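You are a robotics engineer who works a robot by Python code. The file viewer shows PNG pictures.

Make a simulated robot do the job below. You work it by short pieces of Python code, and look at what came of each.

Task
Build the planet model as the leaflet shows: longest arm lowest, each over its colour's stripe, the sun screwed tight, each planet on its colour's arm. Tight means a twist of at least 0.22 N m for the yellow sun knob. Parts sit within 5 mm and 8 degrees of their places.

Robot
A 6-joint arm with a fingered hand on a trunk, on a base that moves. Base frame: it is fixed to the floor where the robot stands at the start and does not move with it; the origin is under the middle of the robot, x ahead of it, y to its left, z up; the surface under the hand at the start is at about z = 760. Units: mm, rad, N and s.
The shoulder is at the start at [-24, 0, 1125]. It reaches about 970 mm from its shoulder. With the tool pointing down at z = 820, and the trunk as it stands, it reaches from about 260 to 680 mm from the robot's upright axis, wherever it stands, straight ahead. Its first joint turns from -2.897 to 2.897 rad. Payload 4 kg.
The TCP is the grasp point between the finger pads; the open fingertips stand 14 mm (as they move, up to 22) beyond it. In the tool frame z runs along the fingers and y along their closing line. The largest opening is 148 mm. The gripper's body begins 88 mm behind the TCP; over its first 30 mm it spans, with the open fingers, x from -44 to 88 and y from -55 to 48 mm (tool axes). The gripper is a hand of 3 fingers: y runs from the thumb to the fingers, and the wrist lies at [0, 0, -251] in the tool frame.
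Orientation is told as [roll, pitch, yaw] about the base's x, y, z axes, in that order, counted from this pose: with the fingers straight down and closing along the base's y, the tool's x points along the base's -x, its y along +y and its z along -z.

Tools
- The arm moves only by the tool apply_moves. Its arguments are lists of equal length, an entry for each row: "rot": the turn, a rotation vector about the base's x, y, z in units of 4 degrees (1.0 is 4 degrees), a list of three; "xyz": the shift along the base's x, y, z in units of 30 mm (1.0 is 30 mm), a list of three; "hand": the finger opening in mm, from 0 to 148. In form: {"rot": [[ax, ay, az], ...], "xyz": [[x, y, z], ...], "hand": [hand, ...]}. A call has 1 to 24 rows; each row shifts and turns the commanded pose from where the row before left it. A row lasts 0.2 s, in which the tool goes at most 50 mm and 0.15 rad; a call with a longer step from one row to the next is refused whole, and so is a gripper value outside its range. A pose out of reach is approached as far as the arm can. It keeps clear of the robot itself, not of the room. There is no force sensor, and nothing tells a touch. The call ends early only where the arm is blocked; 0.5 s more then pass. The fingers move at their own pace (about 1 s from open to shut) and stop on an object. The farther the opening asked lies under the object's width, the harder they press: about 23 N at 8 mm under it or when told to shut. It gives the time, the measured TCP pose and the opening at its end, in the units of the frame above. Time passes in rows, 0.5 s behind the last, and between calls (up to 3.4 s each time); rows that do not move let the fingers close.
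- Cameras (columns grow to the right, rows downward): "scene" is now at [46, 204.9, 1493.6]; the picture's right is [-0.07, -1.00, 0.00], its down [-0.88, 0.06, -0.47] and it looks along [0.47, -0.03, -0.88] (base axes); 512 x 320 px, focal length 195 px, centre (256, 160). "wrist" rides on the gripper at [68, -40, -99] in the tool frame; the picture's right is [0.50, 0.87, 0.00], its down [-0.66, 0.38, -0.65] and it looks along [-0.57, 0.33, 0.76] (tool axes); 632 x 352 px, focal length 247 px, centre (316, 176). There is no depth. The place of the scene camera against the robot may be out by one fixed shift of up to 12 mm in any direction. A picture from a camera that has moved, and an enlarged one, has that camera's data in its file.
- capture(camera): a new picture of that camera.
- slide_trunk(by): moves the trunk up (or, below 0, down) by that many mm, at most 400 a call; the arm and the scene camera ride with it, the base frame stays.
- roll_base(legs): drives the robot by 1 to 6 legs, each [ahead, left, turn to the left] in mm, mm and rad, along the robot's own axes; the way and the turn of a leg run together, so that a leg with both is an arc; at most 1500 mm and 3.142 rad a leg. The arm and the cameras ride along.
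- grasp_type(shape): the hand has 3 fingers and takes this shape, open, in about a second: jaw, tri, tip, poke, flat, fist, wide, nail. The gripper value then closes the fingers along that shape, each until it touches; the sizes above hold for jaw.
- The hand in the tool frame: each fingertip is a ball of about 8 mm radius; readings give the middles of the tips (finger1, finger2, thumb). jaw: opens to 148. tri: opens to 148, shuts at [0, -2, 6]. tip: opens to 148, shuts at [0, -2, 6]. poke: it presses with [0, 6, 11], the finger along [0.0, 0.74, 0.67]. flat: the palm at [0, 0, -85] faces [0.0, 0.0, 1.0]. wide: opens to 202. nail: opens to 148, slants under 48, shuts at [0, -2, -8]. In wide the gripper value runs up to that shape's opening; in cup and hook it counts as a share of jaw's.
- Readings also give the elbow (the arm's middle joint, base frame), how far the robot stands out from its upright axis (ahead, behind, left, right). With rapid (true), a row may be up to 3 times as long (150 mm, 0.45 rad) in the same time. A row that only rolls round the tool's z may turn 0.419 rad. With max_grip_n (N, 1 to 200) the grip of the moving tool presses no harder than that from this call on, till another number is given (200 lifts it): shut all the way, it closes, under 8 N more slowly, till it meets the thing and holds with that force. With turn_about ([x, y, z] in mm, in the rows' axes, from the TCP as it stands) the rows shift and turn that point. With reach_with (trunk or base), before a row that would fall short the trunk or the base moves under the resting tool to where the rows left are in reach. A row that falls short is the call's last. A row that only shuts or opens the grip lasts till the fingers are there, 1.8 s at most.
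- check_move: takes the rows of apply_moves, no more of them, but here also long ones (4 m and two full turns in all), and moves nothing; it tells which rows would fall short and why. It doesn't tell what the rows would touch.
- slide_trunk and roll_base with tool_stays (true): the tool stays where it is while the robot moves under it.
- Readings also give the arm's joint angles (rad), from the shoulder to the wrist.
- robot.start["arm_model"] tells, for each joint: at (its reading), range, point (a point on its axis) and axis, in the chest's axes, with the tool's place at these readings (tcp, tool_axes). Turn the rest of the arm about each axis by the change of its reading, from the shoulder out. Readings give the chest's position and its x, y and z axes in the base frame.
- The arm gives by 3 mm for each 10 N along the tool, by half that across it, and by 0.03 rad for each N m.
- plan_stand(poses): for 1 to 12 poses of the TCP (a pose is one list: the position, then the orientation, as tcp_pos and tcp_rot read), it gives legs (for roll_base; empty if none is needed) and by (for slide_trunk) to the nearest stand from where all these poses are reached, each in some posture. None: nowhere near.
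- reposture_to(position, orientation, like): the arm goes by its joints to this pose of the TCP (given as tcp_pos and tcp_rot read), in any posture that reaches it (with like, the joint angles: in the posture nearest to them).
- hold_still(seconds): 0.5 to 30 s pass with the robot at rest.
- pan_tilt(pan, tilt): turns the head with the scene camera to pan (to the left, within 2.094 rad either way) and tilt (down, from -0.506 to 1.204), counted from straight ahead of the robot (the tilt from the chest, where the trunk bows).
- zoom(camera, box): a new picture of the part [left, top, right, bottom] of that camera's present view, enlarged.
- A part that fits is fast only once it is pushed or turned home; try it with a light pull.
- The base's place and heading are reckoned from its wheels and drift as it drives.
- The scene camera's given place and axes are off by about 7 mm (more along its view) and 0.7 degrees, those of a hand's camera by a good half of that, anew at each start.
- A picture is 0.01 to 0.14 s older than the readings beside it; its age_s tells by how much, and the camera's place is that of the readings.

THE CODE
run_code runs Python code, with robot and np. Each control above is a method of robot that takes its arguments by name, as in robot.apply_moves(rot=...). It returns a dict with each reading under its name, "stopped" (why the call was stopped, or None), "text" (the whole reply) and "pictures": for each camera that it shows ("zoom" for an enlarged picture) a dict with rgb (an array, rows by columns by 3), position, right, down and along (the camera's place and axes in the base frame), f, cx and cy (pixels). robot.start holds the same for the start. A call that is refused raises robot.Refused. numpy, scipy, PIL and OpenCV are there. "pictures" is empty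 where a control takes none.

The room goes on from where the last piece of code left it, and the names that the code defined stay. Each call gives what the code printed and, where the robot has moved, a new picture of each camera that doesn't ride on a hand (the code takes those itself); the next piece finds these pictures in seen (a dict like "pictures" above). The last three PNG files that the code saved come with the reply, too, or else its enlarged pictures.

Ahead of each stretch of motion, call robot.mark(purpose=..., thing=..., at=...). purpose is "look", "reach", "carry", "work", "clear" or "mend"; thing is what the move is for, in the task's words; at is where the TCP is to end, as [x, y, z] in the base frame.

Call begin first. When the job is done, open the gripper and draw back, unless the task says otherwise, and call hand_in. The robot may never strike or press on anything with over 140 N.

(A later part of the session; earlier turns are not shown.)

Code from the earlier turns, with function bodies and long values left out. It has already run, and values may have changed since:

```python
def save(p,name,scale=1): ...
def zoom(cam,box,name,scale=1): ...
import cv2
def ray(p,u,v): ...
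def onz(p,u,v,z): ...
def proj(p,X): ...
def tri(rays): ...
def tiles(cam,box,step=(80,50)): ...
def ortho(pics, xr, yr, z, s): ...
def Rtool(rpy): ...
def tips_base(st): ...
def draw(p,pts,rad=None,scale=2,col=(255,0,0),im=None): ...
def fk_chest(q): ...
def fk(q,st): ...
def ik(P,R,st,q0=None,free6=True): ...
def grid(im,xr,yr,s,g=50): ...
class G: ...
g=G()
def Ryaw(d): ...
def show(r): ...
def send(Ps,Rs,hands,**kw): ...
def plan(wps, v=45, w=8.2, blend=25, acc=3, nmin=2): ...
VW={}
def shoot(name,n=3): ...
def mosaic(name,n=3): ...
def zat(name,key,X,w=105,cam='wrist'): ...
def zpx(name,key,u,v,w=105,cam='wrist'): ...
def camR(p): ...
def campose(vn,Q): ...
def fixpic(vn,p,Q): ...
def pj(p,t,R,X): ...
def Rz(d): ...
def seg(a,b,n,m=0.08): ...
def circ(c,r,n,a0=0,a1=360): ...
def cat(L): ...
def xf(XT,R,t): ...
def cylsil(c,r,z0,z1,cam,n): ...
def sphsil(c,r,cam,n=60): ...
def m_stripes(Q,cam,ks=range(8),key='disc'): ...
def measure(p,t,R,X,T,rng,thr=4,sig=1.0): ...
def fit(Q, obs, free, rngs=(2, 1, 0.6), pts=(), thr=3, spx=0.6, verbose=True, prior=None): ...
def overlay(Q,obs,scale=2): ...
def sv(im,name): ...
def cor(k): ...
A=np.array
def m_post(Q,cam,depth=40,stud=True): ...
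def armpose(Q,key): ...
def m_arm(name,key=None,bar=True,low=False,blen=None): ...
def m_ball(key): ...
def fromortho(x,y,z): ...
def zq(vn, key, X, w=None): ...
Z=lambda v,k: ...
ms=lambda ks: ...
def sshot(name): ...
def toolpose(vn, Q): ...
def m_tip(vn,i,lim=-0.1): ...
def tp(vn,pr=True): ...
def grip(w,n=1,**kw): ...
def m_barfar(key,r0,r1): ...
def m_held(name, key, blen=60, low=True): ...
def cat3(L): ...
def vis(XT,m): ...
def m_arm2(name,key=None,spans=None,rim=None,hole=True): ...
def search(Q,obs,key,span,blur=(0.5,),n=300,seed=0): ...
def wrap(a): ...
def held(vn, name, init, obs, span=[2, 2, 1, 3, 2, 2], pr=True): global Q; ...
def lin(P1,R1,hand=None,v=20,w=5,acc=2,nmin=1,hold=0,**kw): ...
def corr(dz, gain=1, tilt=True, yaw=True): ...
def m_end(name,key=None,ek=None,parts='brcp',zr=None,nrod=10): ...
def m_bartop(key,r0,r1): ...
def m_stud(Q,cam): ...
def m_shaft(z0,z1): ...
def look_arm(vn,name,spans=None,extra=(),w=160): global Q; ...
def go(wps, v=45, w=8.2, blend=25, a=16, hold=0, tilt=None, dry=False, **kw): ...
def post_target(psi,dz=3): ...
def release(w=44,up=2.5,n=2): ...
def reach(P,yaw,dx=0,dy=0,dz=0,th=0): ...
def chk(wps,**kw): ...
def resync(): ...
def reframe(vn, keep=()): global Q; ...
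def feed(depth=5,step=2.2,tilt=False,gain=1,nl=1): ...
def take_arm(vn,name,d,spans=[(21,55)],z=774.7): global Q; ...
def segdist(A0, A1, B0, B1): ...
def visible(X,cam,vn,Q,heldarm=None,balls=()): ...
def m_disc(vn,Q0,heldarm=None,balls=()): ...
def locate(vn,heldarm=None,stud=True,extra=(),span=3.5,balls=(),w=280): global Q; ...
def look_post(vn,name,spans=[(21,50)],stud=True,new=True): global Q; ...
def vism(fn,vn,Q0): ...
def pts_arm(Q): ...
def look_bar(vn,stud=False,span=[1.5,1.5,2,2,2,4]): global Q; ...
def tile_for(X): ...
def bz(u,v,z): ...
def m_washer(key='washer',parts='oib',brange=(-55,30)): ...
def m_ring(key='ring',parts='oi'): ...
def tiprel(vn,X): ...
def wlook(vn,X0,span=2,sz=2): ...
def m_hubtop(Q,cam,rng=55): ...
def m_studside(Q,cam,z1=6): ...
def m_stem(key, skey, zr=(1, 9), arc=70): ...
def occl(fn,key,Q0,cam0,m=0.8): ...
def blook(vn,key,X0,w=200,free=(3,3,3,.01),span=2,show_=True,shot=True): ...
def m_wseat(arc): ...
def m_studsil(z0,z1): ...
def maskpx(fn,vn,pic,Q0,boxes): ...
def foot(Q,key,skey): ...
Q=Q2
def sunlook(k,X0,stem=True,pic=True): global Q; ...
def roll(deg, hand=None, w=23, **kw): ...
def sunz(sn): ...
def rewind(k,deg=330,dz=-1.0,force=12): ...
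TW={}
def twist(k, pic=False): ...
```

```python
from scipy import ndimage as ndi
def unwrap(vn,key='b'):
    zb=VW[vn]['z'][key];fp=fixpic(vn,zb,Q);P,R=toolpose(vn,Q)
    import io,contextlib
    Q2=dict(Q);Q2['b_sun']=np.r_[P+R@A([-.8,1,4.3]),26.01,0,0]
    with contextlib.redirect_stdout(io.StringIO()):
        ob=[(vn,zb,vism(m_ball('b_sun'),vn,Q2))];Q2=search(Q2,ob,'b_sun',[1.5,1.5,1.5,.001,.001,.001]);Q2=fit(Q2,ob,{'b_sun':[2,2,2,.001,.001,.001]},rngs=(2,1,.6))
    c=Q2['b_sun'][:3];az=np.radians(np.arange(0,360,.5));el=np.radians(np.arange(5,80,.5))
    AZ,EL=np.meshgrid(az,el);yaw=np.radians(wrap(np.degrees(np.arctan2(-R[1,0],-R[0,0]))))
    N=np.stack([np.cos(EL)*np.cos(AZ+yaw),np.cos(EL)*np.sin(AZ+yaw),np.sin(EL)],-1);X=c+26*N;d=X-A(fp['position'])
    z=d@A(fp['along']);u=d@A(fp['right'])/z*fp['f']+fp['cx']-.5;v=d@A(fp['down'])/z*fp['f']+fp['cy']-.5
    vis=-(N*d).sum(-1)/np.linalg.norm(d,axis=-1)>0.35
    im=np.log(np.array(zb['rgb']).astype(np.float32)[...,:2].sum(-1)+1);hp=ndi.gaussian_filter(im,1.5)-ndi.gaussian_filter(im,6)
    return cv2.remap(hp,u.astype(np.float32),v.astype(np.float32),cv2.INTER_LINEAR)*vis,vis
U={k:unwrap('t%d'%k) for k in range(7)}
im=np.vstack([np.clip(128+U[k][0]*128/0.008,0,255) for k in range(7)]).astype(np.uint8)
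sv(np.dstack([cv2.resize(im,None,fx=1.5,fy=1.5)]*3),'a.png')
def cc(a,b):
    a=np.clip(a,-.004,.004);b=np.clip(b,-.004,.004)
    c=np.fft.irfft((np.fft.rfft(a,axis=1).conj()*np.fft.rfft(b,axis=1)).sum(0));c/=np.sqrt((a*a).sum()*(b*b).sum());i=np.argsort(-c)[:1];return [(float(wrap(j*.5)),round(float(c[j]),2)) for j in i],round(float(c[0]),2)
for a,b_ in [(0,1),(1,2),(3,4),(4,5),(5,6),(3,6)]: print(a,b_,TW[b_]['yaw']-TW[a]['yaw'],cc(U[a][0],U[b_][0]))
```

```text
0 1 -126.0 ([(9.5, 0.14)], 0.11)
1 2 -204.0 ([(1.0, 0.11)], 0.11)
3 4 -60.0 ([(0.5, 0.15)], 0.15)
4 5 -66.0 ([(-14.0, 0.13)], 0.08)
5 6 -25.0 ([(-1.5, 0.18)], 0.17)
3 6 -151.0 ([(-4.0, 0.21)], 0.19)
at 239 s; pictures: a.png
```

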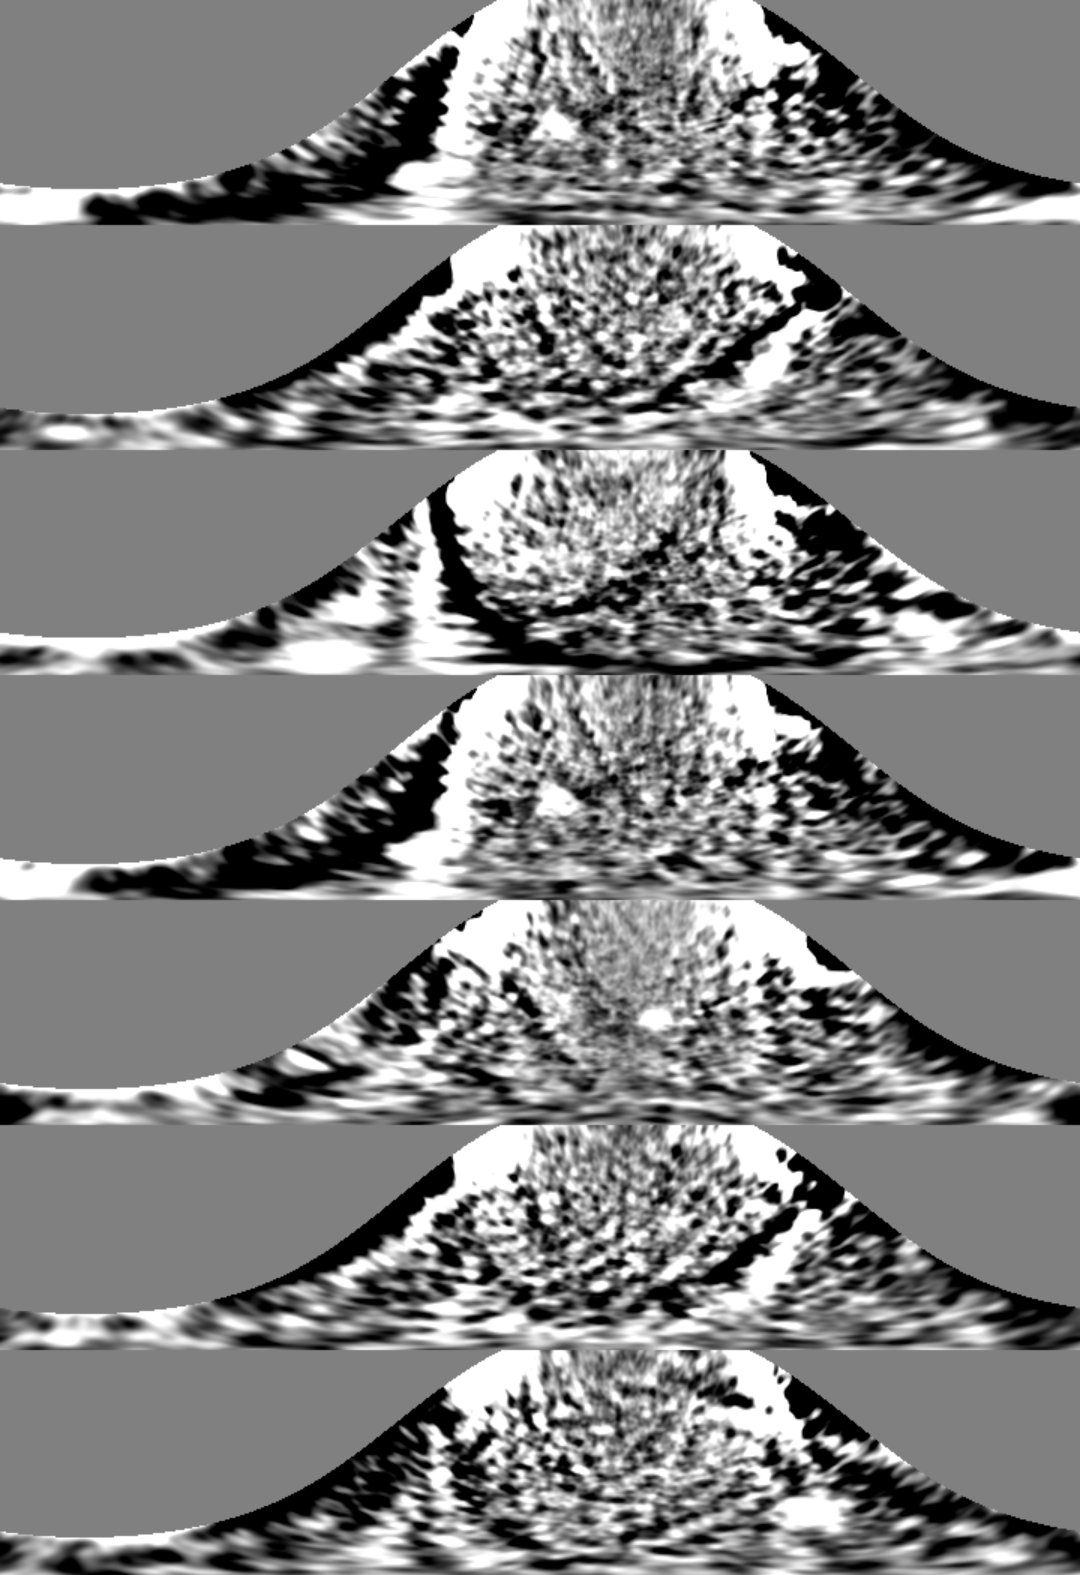

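```python
roll(-30)
twist(7,True)
sshot('s90');Q['n_s90']=np.zeros(6);ss=zq('s90','sun',A([413,118,920]),55);print(sunz('s90'));save(ss,'c.png',2)
```

```text
t 239.9 tcp [413.0, 119.3, 936.8] [-0.002, 0.005, -1.342] err [ 0.56  0.84 -0.14] w 47.6 stop None
   tips [[28.3, 12.9, 5.5], [-26.3, 15.5, 5.5], [-0.4, -31.2, 5.3]] q [-0.422, 0.101, 0.0, 1.866, -0.093, 0.995, 0.225] chest [-37.9, -45.6, 1002.2] xy [31.7, -44.5, -0.012]
yaw -77  wrist err -0.1 mrad (reading 1.9)  finger2-ball 0.70 0.85 mm (widths 32.0 28.2) ball u -1.85
931.8227059310874
at 240 s; pictures: scene, a.png, b.png, c.png
```

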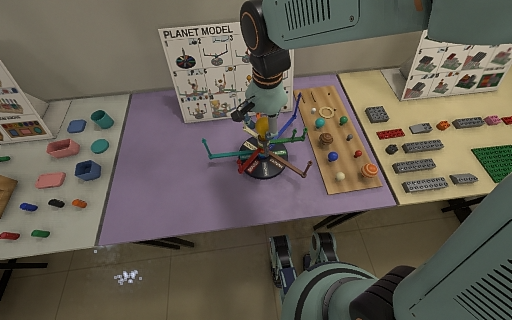

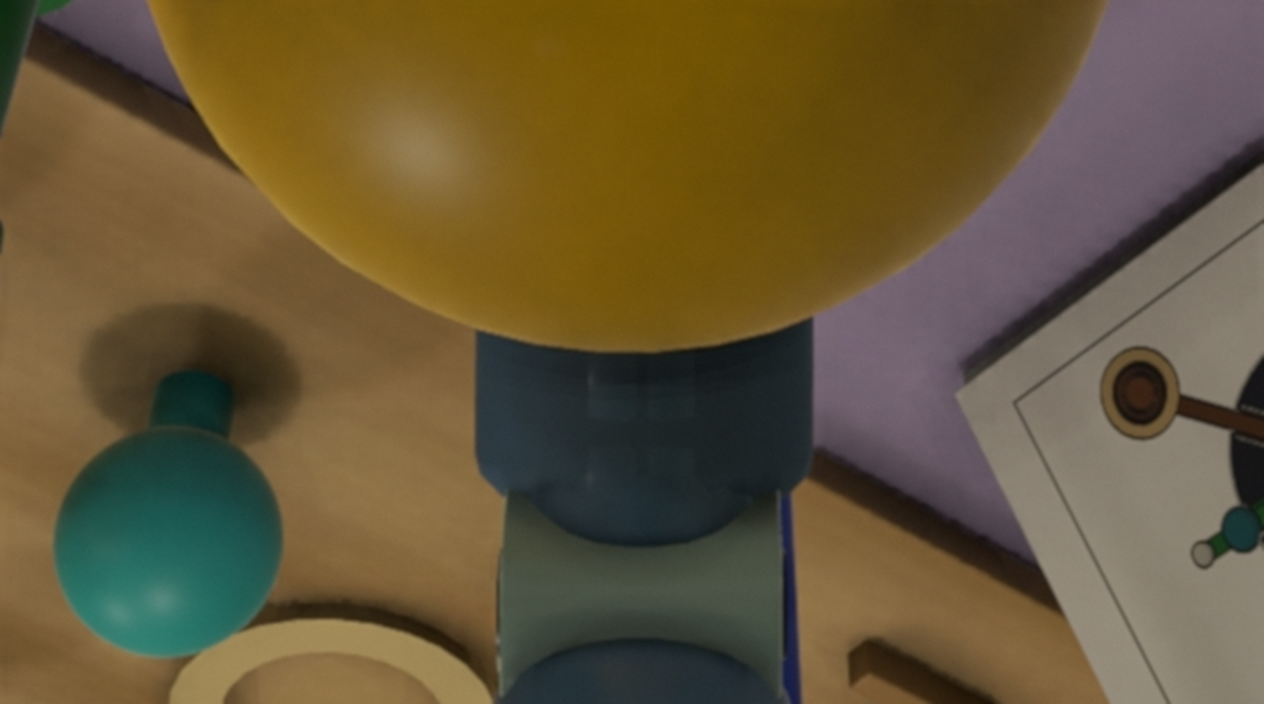

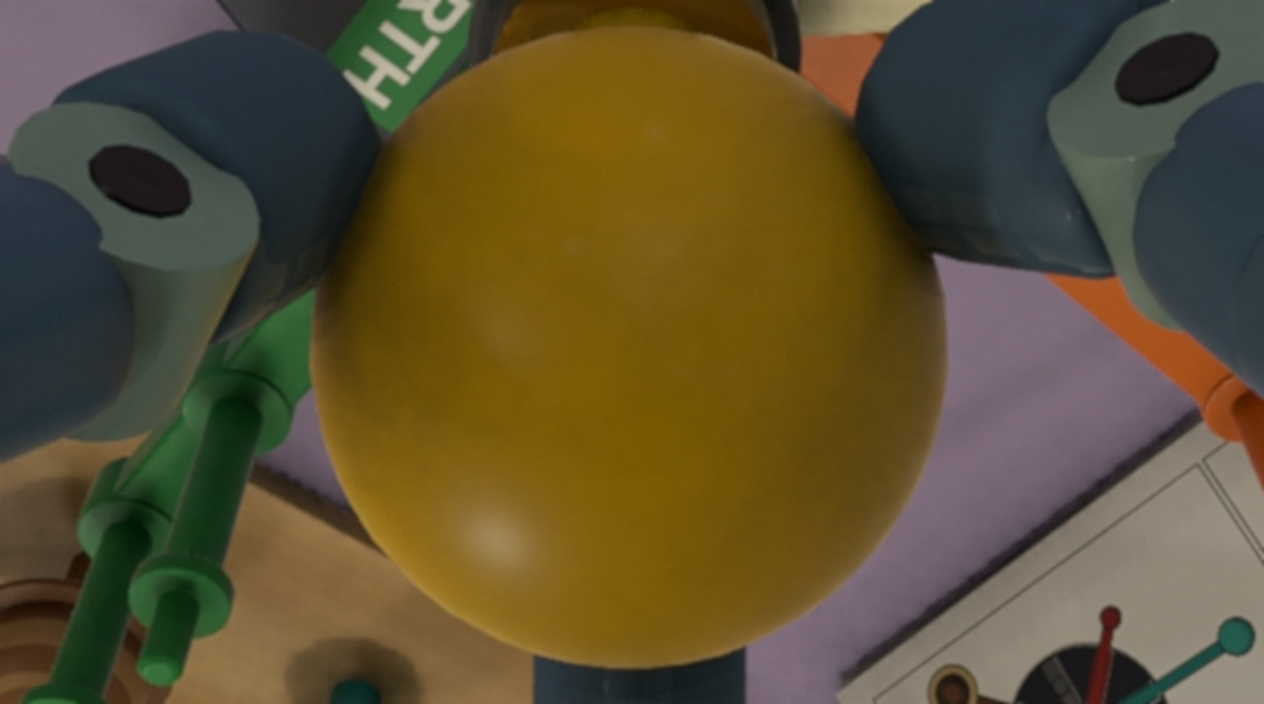

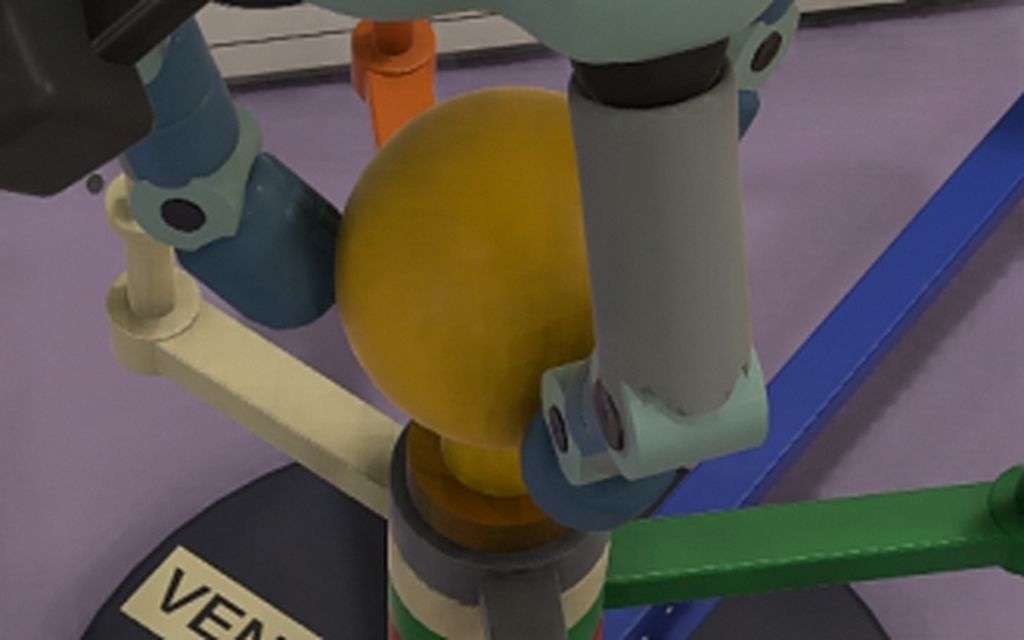

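```python
grip(38,max_grip_n=14)
roll(-20)
twist(8,True)
sshot('s91');Q['n_s91']=np.zeros(6);ss=zq('s91','sun',A([413,118,920]),55);print(sunz('s91'));save(ss,'c.png',2)
print('q6+yaw',g.st['joint_angles'][6]+np.radians(g.yaw) if 'joint_angles' in g.st else list(g.st))
```

```text
t 240.4 tcp [412.7, 119.6, 936.6] [0.0, 0.003, -1.338] err [ 0.26  1.14 -0.34] w 48.0 stop None
   tips [[26.5, 13.6, 4.9], [-25.9, 15.4, 5.6], [-0.1, -29.8, 5.1]] q [-0.424, 0.101, 0.0, 1.868, -0.093, 0.993, 0.223] chest [-38.0, -45.5, 1002.2] xy [31.7, -44.5, -0.012]
t 241.3 tcp [412.7, 119.3, 936.6] [0.001, 0.0, -1.683] err [ 0.26  0.84 -0.34] w 47.7 stop None
   tips [[27.4, 12.7, 4.4], [-25.1, 16.4, 4.3], [-0.1, -29.8, 5.1]] q [-0.424, 0.101, 0.0, 1.868, -0.094, 0.995, 0.567] chest [-38.1, -45.4, 1002.1] xy [31.7, -44.5, -0.012]
yaw -97  wrist err 9.4 mrad (reading 10.0)  finger2-ball 1.08 0.84 mm (widths 32.0 27.2) ball u -1.70
932.3888991455827
q6+yaw ['stopped', 'text', 'time', 'tcp_pos', 'tcp_rot', 'grip_width', 'shape', 'fingertips', 'joint angles', 'elbow', "joints allow a turn about the tool's z of", 'trunk travel left (down, up)', 'robot x, y, heading', 'stands out', 'chest position', 'chest axes', 'head pan, tilt', 'pictures']
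at 241 s; pictures: scene, a.png, b.png, c.png
```

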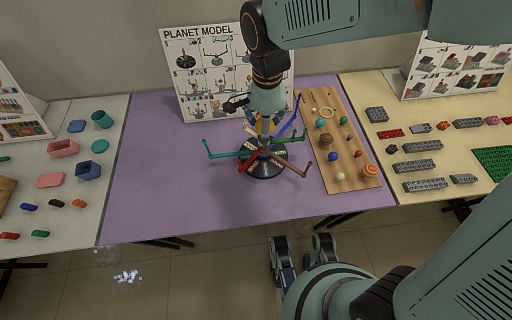

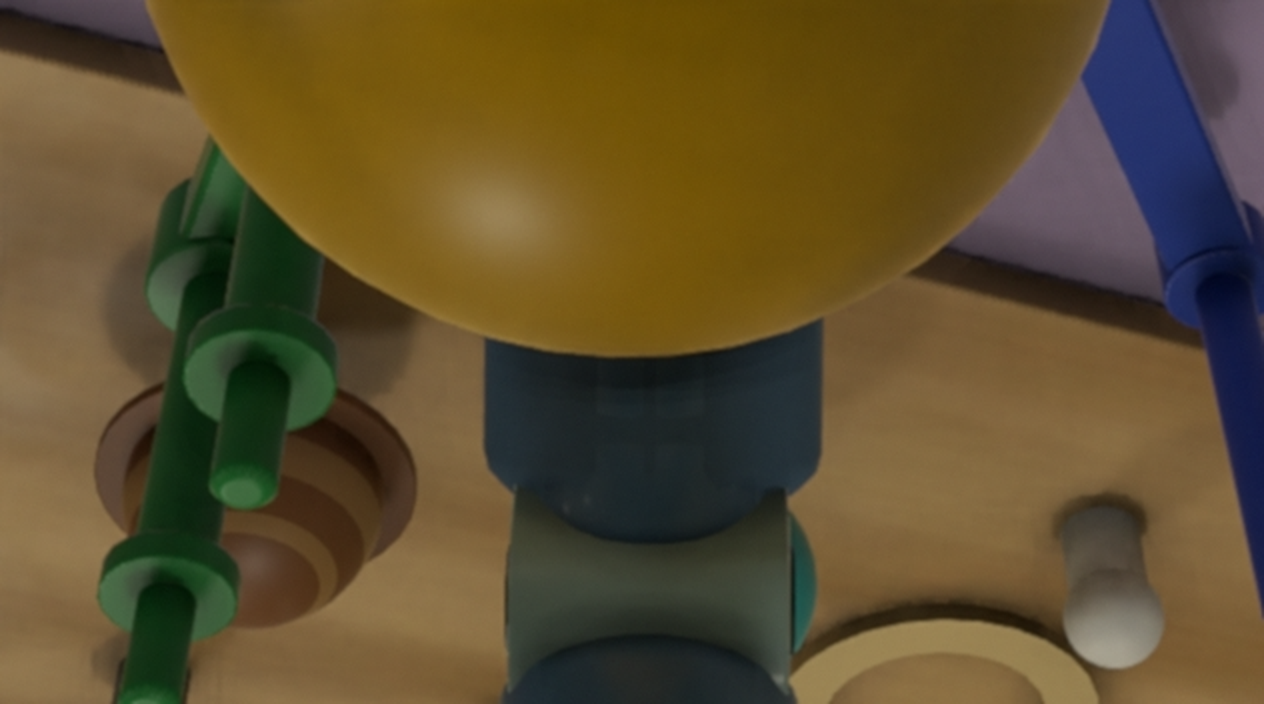

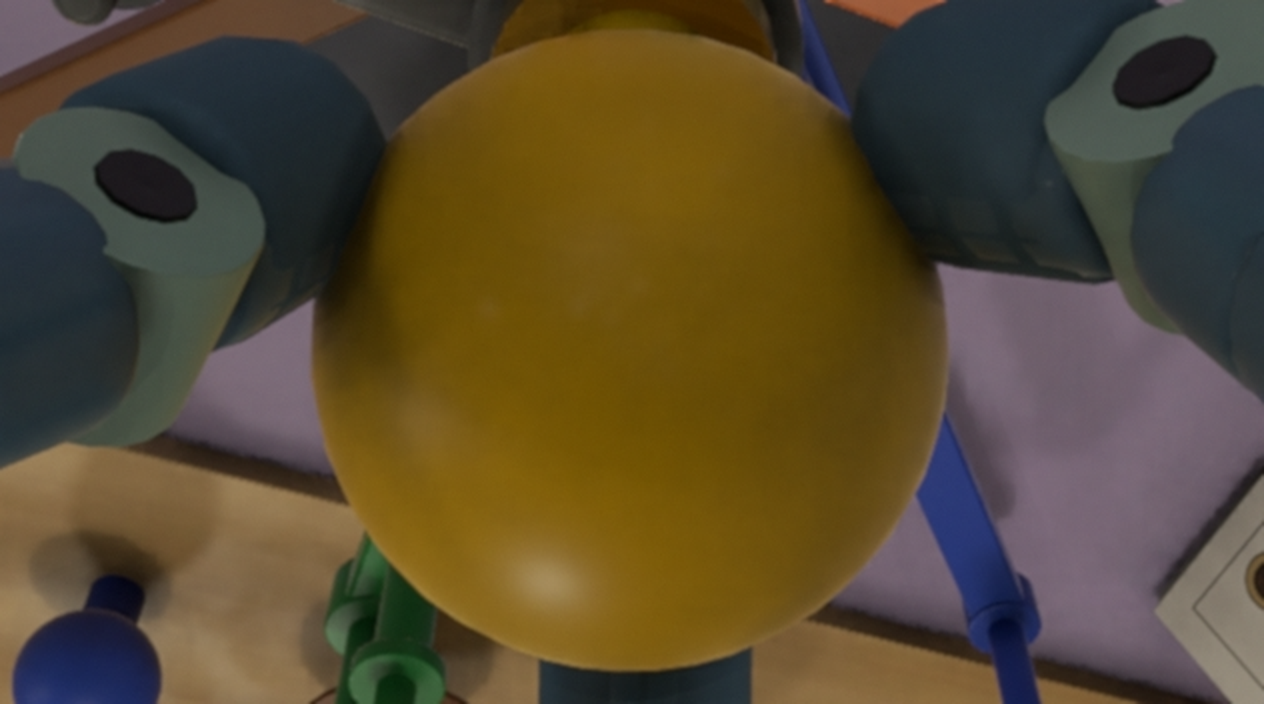

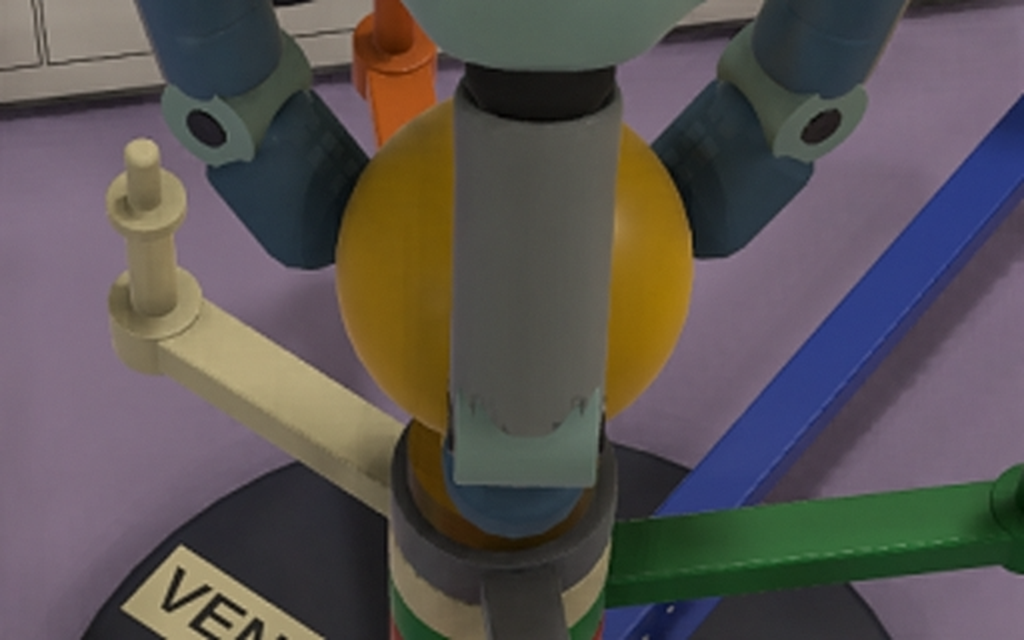

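```python
robot.mark(purpose='clear',thing='sun',at=[412.5,118.5,937])
grip(64)
import io,contextlib
vn='v92';shoot(vn);Q['n_'+vn]=np.zeros(6);locate(vn,stud=False);save(mosaic(vn),'a.png',1)
print('reading',wrap(np.degrees(g.st['tcp_rot'][2])-g.yaw)*17.45)
```

```text
t 243.0 tcp [412.3, 118.6, 935.3] [0.0, 0.002, -1.696] err [-0.14  0.14 -1.64] w 65.1 stop None
   tips [[35.5, 20.3, 6.0], [-34.3, 19.6, 5.5], [1.0, -40.2, 4.6]] q [-0.422, 0.101, 0.0, 1.868, -0.094, 0.991, 0.578] chest [-37.9, -45.7, 1002.2] xy [31.7, -44.5, -0.012]
fit: [(85, 0.18)]
   n_v92 [ 0.78 -0.67  0.67  0.25 -0.15  0.36] +- [0.64 0.61 0.5  2.34 2.05 1.55]
v92 tool [412.8  116.68 935.62] rpy deg [ -0.02   0.1  -97.12] - cmd [ 0.36 -1.77 -1.31] rot err mrad [ 1.73  0.16 -2.02]
reading -3.030053845573795
at 243 s; pictures: scene, a.png
```

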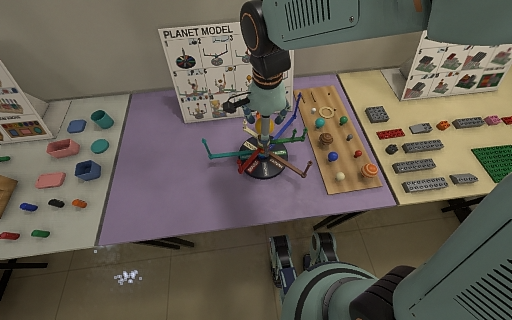

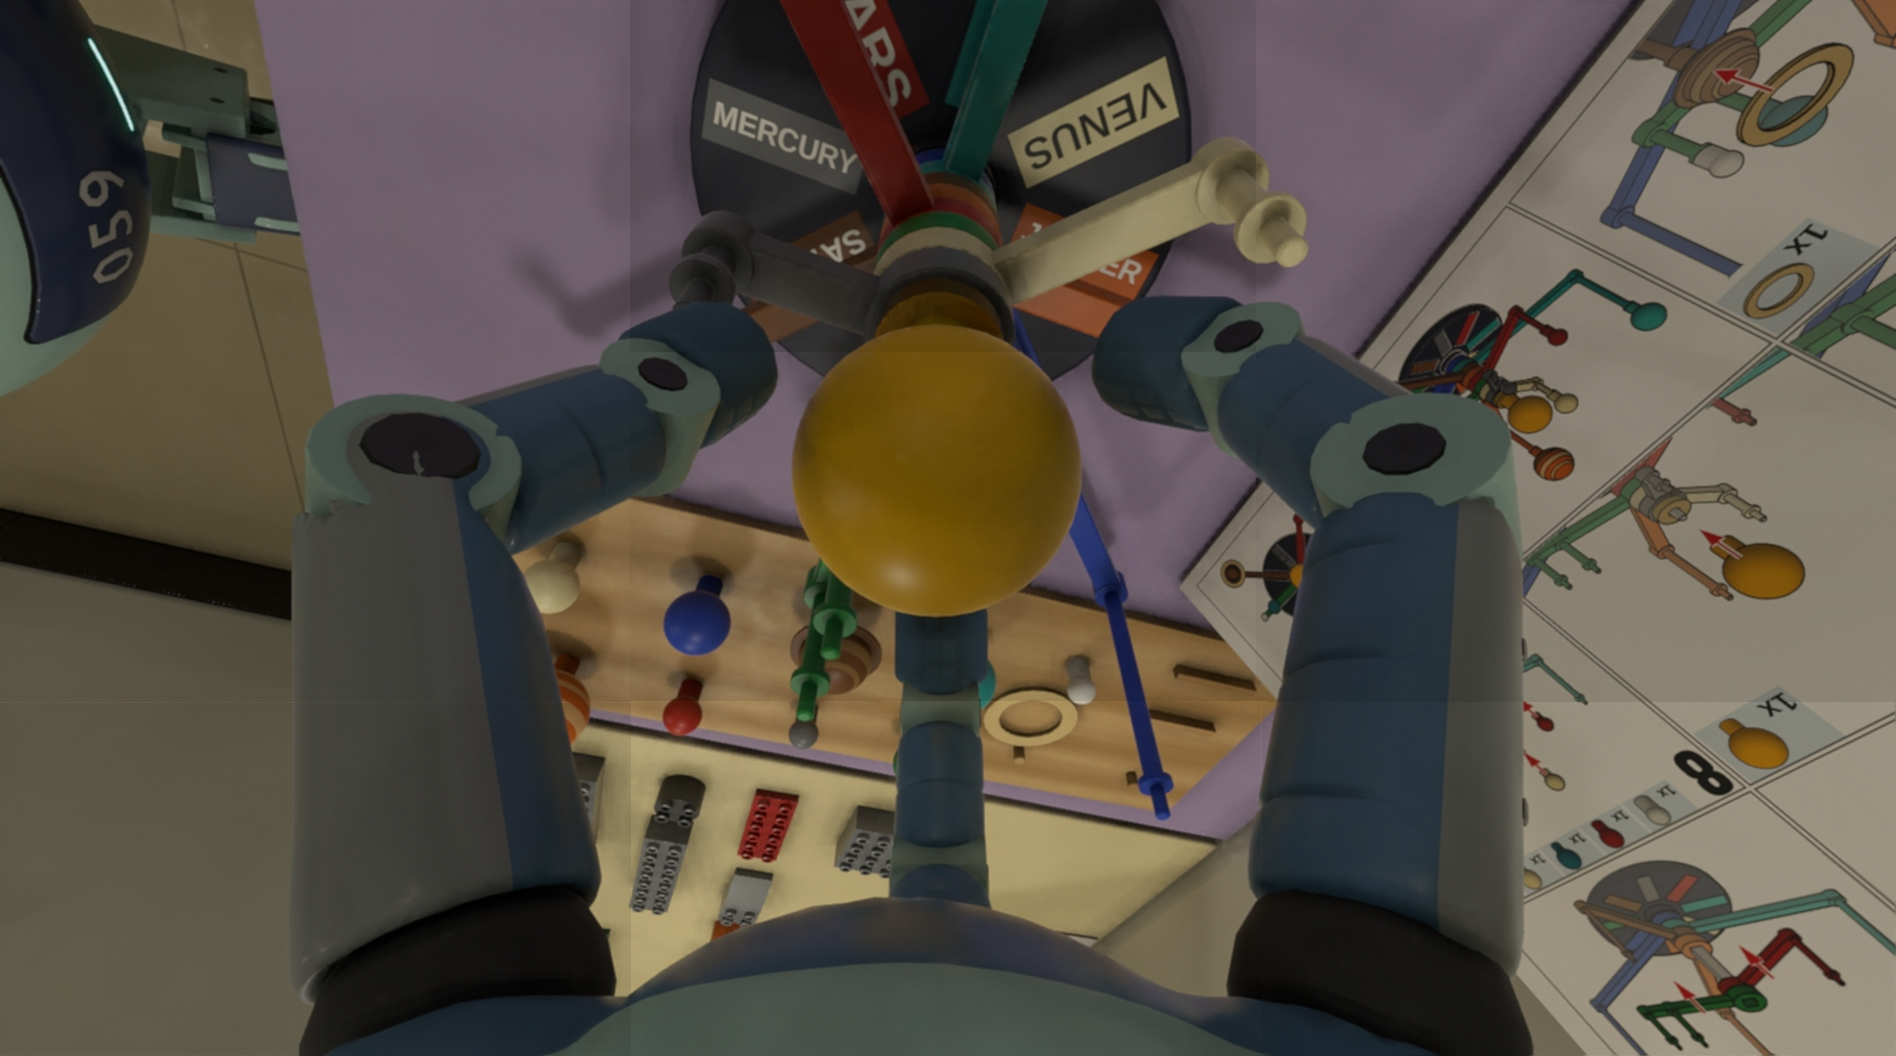

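```python
def capxy(vn,u,v,off=10.5):
    fp=fixpic(vn,VW[vn]['mos'],Q);o,d=ray(fp,u,v);P,R=toolpose(vn,Q);o=R.T@(o-P)-A([-.6,1.3,0]);d=R.T@d;t=(off-o[0])/d[0];X=o+t*d;return np.round([-X[1],X[2]],1)
for vn,pts in dict(v92=[(663,374),(420,446)],v59=[(702,389),(465,450)],v77=[(721,398),(486,453)],v74=[(641,365),(400,445)],v65=[(646,362),(415,446)],v71=[(718,394),(486,451)],v73=[(620,366),(355,444)]).items():
    print(vn,VW[vn]['st']['shape'],VW[vn]['st']['fingertips'][2],[capxy(vn,*p) for p in pts])
```

```text
v92 jaw [1.0, -40.2, 4.6] [array([ 47.9, -17.4]), array([ 63.6, -45.9])]
v59 jaw [-0.9, -32.9, 4.5] [array([ 42.6, -16.9]), array([ 60.2, -44.2])]
v77 jaw [0.2, -29.6, 5.0] [array([ 39.9, -17. ]), array([ 58.6, -43.5])]
v74 jaw [0.1, -43.5, 6.0] [array([ 50.7, -17.6]), array([ 64.9, -46.7])]
v65 nail [-0.6, -28.1, -9.1] [array([ 50.4, -16.5]), array([ 63.9, -46.1])]
v71 nail [-1.4, -17.7, -9.2] [array([ 40.5, -16.4]), array([ 58.7, -43.2])]
v73 nail [0.0, -37.0, -3.4] [array([ 52.8, -19.8]), array([ 67.8, -48.6])]
at 243 s; pictures: none, as the robot has not moved
```

```python
PIN=dict(mercury=('grey',180),venus=('cream',45),earth=('earth',-90),moon=('green',-90),mars=('red',135),jupiter=('orange',0),saturn=('brown',-135),uranus=('teal',90),neptune=('blue',-45))
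for n,(a,d) in PIN.items():
    L=Q['e_'+a][0];t=np.radians(Q['disc'][3]+d);Q['p_'+n]=A([413.3+L*np.cos(t),118.1+L*np.sin(t),894.8])
Q['pin']=A([6.4,3.3,2.72,11.2,2.4,3.95])
def m_pin(key,parts='cbpr',arc=125,rod=(-16,-11)):
    def f(Q,cam):
        c=A(Q[key][:3]);rc,hc,rp,hp,rt,rr=Q['pin'];az=np.degrees(np.arctan2(cam[1]-c[1],cam[0]-c[0]));L=[]
        if 'c' in parts: L.append(circ([0,0,0],rc,30,az-arc,az+arc))
        if 'b' in parts: L.append(circ([0,0,-hc],rc,16,az-80,az+80))
        if 'p' in parts: L+= [cylsil([0,0],rp,1,hp-1.5,cam-c,6),circ([0,0,hp-.2],rt,8,az+120,az+240),circ([0,0,0],rp,8,az-60,az+60)]
        if 'r' in parts: L.append(cylsil([0,0],rr,rod[0],rod[1],cam-c,6))
        return xf(cat(L),np.eye(3),c)
    return f
sshot('s92');Q['n_s92']=np.zeros(6)
def inview(vn,pic,X,m=40):
    u,v=proj(fixpic(vn,pic,Q),X);H,W=np.array(pic['rgb']).shape[:2];return m<u<W-m and m<v<H-m
zs={n:zq('s92',n,Q['p_'+n],32) for n in PIN}
tiles=[cv2.resize(np.array(zs[n]['rgb']).astype(np.uint8),None,fx=.8,fy=.8) for n in PIN]
sv(np.vstack([np.hstack(tiles[i*3:i*3+3]) for i in range(3)]),'a.png')
```

```text
at 243 s; pictures: a.png
```

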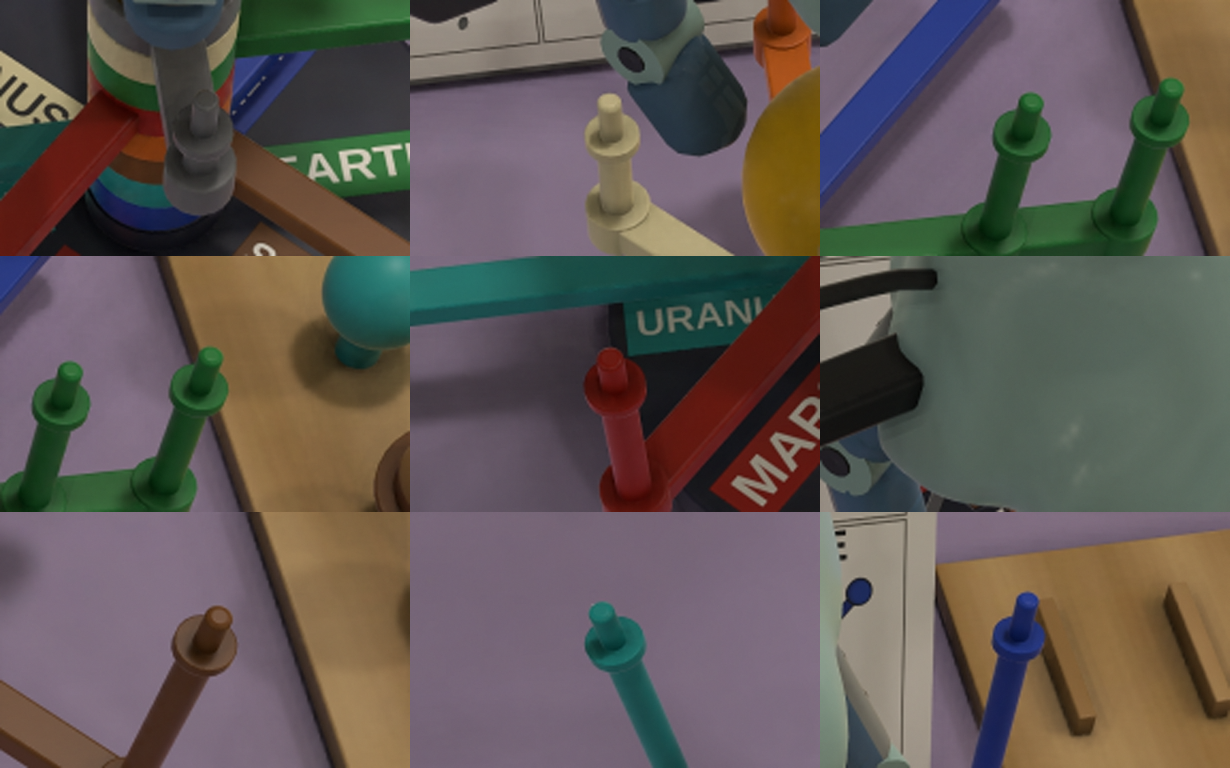

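```python
def quiet(f,*a,**k):
    with contextlib.redirect_stdout(io.StringIO()): return f(*a,**k)
# scene pose on the disc
zd=zq('s92','disc',A([413,118,776]),90)
try:
    Q=fit(Q,[('s92',zd,m_disc('s92',Q))],{'n_s92':[1,1,1,1,1,1]},rngs=(3,2,1,.6))
except Exception as e: print('disc',e)
use=dict(mercury=['v71','v73'],venus=['v71','v73','v92'],earth=['v73','v92'],moon=['v71','v73','v92'],mars=['v71'],saturn=['v77'],uranus=['v71','v73','v77'],neptune=['v92'],jupiter=[])
allob=[]
for n in PIN:
    key='p_'+n;ob=[(v,VW[v]['mos'],m_pin(key)) for v in use[n]]
    if n!='jupiter': ob=ob+[('s92',zs[n],m_pin(key))]
    if not ob: continue
    p0=Q[key].copy();Q2=search(Q,ob,key,[3,3,1.5],blur=(1.5,.5),n=500);Q2=fit(Q2,ob,{key:[3,3,2]},rngs=(2,1,.6),verbose=True);Q[key]=Q2[key];print('   ',n,'shift',Q[key]-p0);allob+=ob
```

```text
fit: [(133, 0.13)]
   n_s92 [ 0.2  -0.34 -0.42  0.28  0.2   0.19] +- [0.55 0.55 0.76 0.83 0.83 0.84]
fit: [(66, 1.71), (71, 0.99), (64, 1.04)]
   p_mercury [361.61 115.44 890.57] +- [0.06 0.03 0.17]
    mercury shift [ 0.36 -0.46 -4.23]
fit: [(63, 1.68), (67, 0.77), (79, 0.87), (81, 1.14)]
   p_venus [461.72 170.64 895.36] +- [0.08 0.03 0.12]
    venus shift [ 0.11 -0.04  0.56]
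fit: [(85, 0.88), (83, 0.53), (85, 0.63)]
   p_earth [416.35  28.26 894.83] +- [0.06 0.05 0.11]
    earth shift [-0.74 -0.08  0.03]
fit: [(66, 1.68), (86, 0.61), (65, 1.07), (58, 1.3)]
   p_moon [417.41  -3.62 893.7 ] +- [0.07 0.07 0.11]
    moon shift [-1.03 -0.19 -1.1 ]
fit: [(47, 1.06), (83, 0.93)]
   p_mars [330.94 193.91 895.17] +- [0.03 0.04 0.09]
    mars shift [ 0.3  -0.14  0.37]
fit: [(80, 0.61), (83, 0.51)]
   p_saturn [311.06   6.04 894.48] +- [0.04 0.03 0.07]
    saturn shift [ 0.21 -0.57 -0.32]
fit: [(72, 1.2), (75, 0.79), (67, 0.86), (82, 0.87)]
   p_uranus [406.35 290.13 894.72] +- [0.04 0.05 0.06]
    uranus shift [ 0.3   0.6  -0.08]
fit: [(78, 1.0), (82, 0.57)]
   p_neptune [554.19 -11.81 895.54] +- [0.16 0.09 0.16]
    neptune shift [-0.07 -0.37  0.74]
at 243 s; pictures: 838_zoom.png
```

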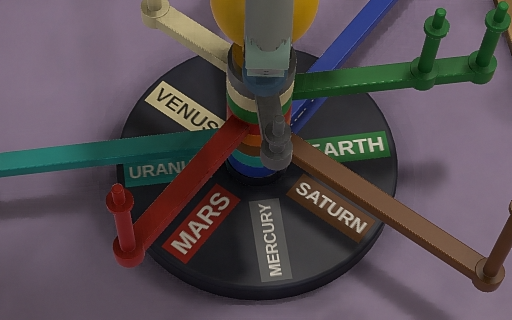

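```python
Q['p_mercury']=A([361.3,115.7,894.8])
fr={'p_'+n:[1,1,1] for n in PIN if n!='jupiter'};fr.update({'n_'+v:[1,1,1,3,3,3] for v in ['v71','v73','v77','v92']});fr['pin']=[.3,.5,.2,.5,.3,.2]
Q=fit(Q,allob,fr,rngs=(2,1.2,.6,.4))
def handcaps(P,yaw,w):
    rho=w/2+7.8;R=Ryaw(yaw);C=[]
    for a in (30,150,270):
        e=A([np.cos(np.radians(a)),np.sin(np.radians(a)),0]);pt=lambda r,z:P+R@(e*r+A([0,0,z]))
        tip=pt(rho,5.5);dj=pt(39.9+(rho-30)*.81,-17);kn=pt(58.6+(rho-30)*.47,-44);bs=pt(36,-100)
        C+=[(tip,dj,10.2),(dj,kn,12),(kn,bs,12)]
    C+=[(P+R@A([0,0,-137]),P+R@A([0,0,-300]),52),(P+R@A([72,-42,-115]),P+R@A([40,-23,-140]),25)]
    return C
def clearance(P,yaw,w,obst):
    best=(1e9,None)
    for a,b,r in handcaps(A(P,float),yaw,w):
        for n,(c,rc) in obst.items():
            t=np.clip((c-a)@(b-a)/((b-a)@(b-a)),0,1);d=np.linalg.norm(a+t*(b-a)-c)-r-rc
            if d<best[0]: best=(d,n)
    return best
ORDER=['moon','mars','earth','venus','mercury','neptune','uranus','saturn','jupiter']
g.placed=[]
def obstacles(skip,placed):
    O={'sun':(A([413.6,118.2,932]),26)}
    for n in ORDER:
        b=Q['b_'+n];r=b[3]+(4 if n=='saturn' else 0);p=Q['p_'+n]
        if n!=skip:
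            O[n]=(p+[0,0,b[2]-766],r) if n in placed else (A(b[:3]),r)
            O['pin_'+n]=(p+[0,0,8],3.5)
            for z in range(0,90,10): 
                if z<Q['e_'+PIN[n][0]][1]+5: O['rod_%s%d'%(n,z)]=(p-[0,0,z+2],6.4 if z==0 else 4.5)
    return O
for i,n in enumerate(ORDER):
    b=Q['b_'+n];O=obstacles(n,ORDER[:i]);w=2*b[3]+16
    Op=dict(O)
    for z in range(-10,90,10): Op['own%d'%z]=(Q['p_'+n]-[0,0,z],5)
    ys=range(-180,100,15)
    pk=[min(clearance([b[0],b[1],b[2]+5+dz],y,w,Op)[0] for dz in (0,10,20,40,60)) for y in ys]
    pl=[min(clearance(Q['p_'+n]+[0,0,b[2]-766+5+dz],y,w-4,O)[0] for dz in (0,10,20)) for y in ys]
    if i==0: print('yaw     ',' '.join('%4d'%y for y in ys))
    print('%-8s'%n,' '.join('%4d'%x for x in pk));print('   place',' '.join('%4d'%x for x in pl))
```

```text
fit: [(65, 0.81), (66, 0.7), (70, 0.9), (41, 0.55), (80, 0.41), (76, 0.45), (79, 0.28), (85, 0.24), (82, 0.34), (85, 0.33), (85, 0.3), (84, 0.28), (80, 0.35), (86, 0.45), (47, 0.43), (59, 0.71), (84, 0.33), (83, 0.47), (83, 0.3), (85, 0.36), (82, 0.39), (82, 0.17), (79, 0.42), (83, 0.36)]
   p_mercury [361.32 115.63 894.55] +- [0.16 0.05 0.31]
   p_venus [461.46 170.87 895.45] +- [0.27 0.04 0.34]
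   p_earth [416.85  28.09 894.25] +- [0.22 0.1  0.31]
   p_moon [418.2   -3.92 893.88] +- [0.22 0.12 0.32]
   p_mars [331.35 194.24 896.35] +- [0.15 0.05 0.3 ]
   p_saturn [310.55   6.42 895.35] +- [0.26 0.19 0.56]
   p_uranus [405.87 289.77 895.55] +- [0.23 0.1  0.34]
   p_neptune [554.58 -11.88 895.1 ] +- [0.39 0.16 0.39]
   n_v71 [ 1.39  2.37  0.14 -0.12 -7.07 -3.62] +- [0.16 0.21 0.24 1.46 1.02 0.3 ]
   n_v73 [-0.68  1.2  -0.13  3.62 -0.93  0.22] +- [0.2  0.29 0.24 1.66 1.01 0.36]
   n_v77 [ 0.04 -0.46 -1.    0.02 -0.49 -1.42] +- [0.64 0.6  0.09 2.23 2.07 2.18]
   n_v92 [ 0.57 -1.22  0.6  -2.34  2.16 -0.05] +- [0.35 0.39 0.29 1.71 1.43 0.85]
   pin [ 6.39  2.64  2.62 11.73  2.49  3.81] +- [0.01 0.04 0.02 0.09 0.07 0.02]
yaw      -180 -165 -150 -135 -120 -105  -90  -75  -60  -45  -30  -15    0   15   30   45   60   75   90
moon       14   13   15   21    1  -19  -13    7   14   13   15   24   18   11    7    8   14   13   15
   place    2    3    6   11   16   12    8    4    2    3    6   11   16   12    8    4    2    3    6
mars        6   15   20   20   10    2   -2    0    6   15   20   20   10    2   -2    0    6   15   20
   place   31   39   49   54   49   42   33   29   31   39   49   54   49   42   33   29   31   39   49
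earth      23   25   31   36   29   23   20   21   23   25   31   36   29   23   20   21   23   25   31
   place   11    7    1   -5   -9   -6   -1    5   11    7    1   -5   -9   -6   -1    5   11    7    1
venus      19   11    7    9    8   14   21   28   19   11    7    9   12   14   21   28   19   11    7
   place    0   -4   -2    4   13   22   16    7    0   -4   -2    4   13   22   16    7    0   -4   -2
mercury    14   16   23   32   41   37   27   19   14   16   23   32   41   37   27   19   14   16   23
   place   -7  -15  -20  -17  -10   -2    6    1   -7  -15  -20  -17  -10   -2    6    1   -7  -15  -20
neptune    12    4   -1    0    8   17   20   21   12    4    0    2    8   17   26   21   12    4    0
   place   88   89   94   83   76   74   77   82   88   89   94   83   76   74   77   82   88   89   94
uranus      7   -7  -26  -21    0    4    0    1    7   16   25   21   12    4    0    1    7   16   25
   place   65   60   60   65   72   66   65   70   65   60   60   65   72   66   65   70   65   60   60
saturn     21   19   28   19    0  -12    0   19   28   23   28   39   46   46   46   40   28   23   28
   place   61   52   47   45   49   56   64   65   61   52   47   45   49   56   64   65   61   52   47
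jupiter   112  113   94   82   77   82   94  113  112  115  123  134  134  134  123  115  112  115  123
   place   57   52   44   38   36   38   44   49   57   52   44   38   36   38   44   49   57   52   44
at 243 s; pictures: none, as the robot has not moved
```

```python
zb={n:zq('s92','b'+n,A(Q['b_'+n][:3])-[0,0,8],30) for n in ORDER}
tiles=[cv2.resize(np.array(zb[n]['rgb']).astype(np.uint8),None,fx=1,fy=1) for n in ORDER]
sv(np.vstack([np.hstack(tiles[i*3:i*3+3]) for i in range(3)]),'a.png')
useb=dict(moon=['v65','v92'],mars=['v92'],earth=['v71','v73'],venus=['v92'],mercury=['v73','v92'],neptune=['v92'],uranus=['v74'],saturn=[],jupiter=[])
for n in ORDER:
    key='b_'+n;ob=[(v,VW[v]['mos'],m_ball(key)) for v in useb[n]]+[('s92',zb[n],m_ball(key))]
    b0=Q[key].copy();Q2=fit(Q,ob,{key:[1.5,1.5,1.5,.6],**{'n_'+v:[.5,.5,.5,2,2,2] for v in useb[n]}},rngs=(2.5,1.5,.8),verbose=False);Q[key]=Q2[key]
    Q['st_'+n]=A([6.4,Q[key][2]-767]);cs=A(fixpic('s92',zb[n],Q)['position'])
    o2=[('s92',zb[n],occl(m_stem(key,'st_'+n,arc=85),key,Q,cs))]
    try:
        Q2=search(Q,o2,'st_'+n,[1,4]);Q2=fit(Q2,o2,{'st_'+n:[1,3]},rngs=(1.5,1),verbose=False);Q['st_'+n]=Q2['st_'+n]
    except Exception as e: print(e)
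    print(n,Q[key],'shift',Q[key]-b0,'stem',Q['st_'+n],'foot z %.1f'%(Q[key][2]-Q['st_'+n][1]))
```

```text
moon [584.51 -92.71 786.32   7.91] shift [-0.33  0.41 -0.7   0.76] stem [ 6.42 21.19] foot z 765.1
mars [ 381.91 -197.09  790.2    10.79] shift [ 0.   -0.07  0.59  0.17] stem [ 6.33 21.58] foot z 768.6
earth [ 521.73 -187.66  793.2    13.77] shift [ 0.84 -0.45 -0.55  0.18] stem [ 6.17 25.33] foot z 767.9
venus [ 305.97 -112.33  792.52   12.97] shift [-0.14  0.08  1.04 -0.  ] stem [ 6.38 23.91] foot z 768.6
mercury [ 451.78 -192.38  787.34    8.85] shift [ 0.35 -0.21  0.52  0.01] stem [ 6.36 19.09] foot z 768.2
neptune [ 375.62 -107.35  796.13   15.77] shift [ 0.1  -0.17  0.36  0.12] stem [ 6.39 27.27] foot z 768.9
uranus [515.22 -97.76 796.89  16.81] shift [ 0.36 -0.06  0.15  0.24] stem [ 6.43 28.35] foot z 768.5
saturn [ 446.35 -103.31  799.4    17.99] shift [ 0.98 -0.25  0.71 -0.19] stem [ 6.2  32.71] foot z 766.7
jupiter [ 312.   -201.39  803.53   22.51] shift [0.43 0.09 0.16 0.16] stem [ 6.82 33.31] foot z 770.2
at 243 s; pictures: a.png
```

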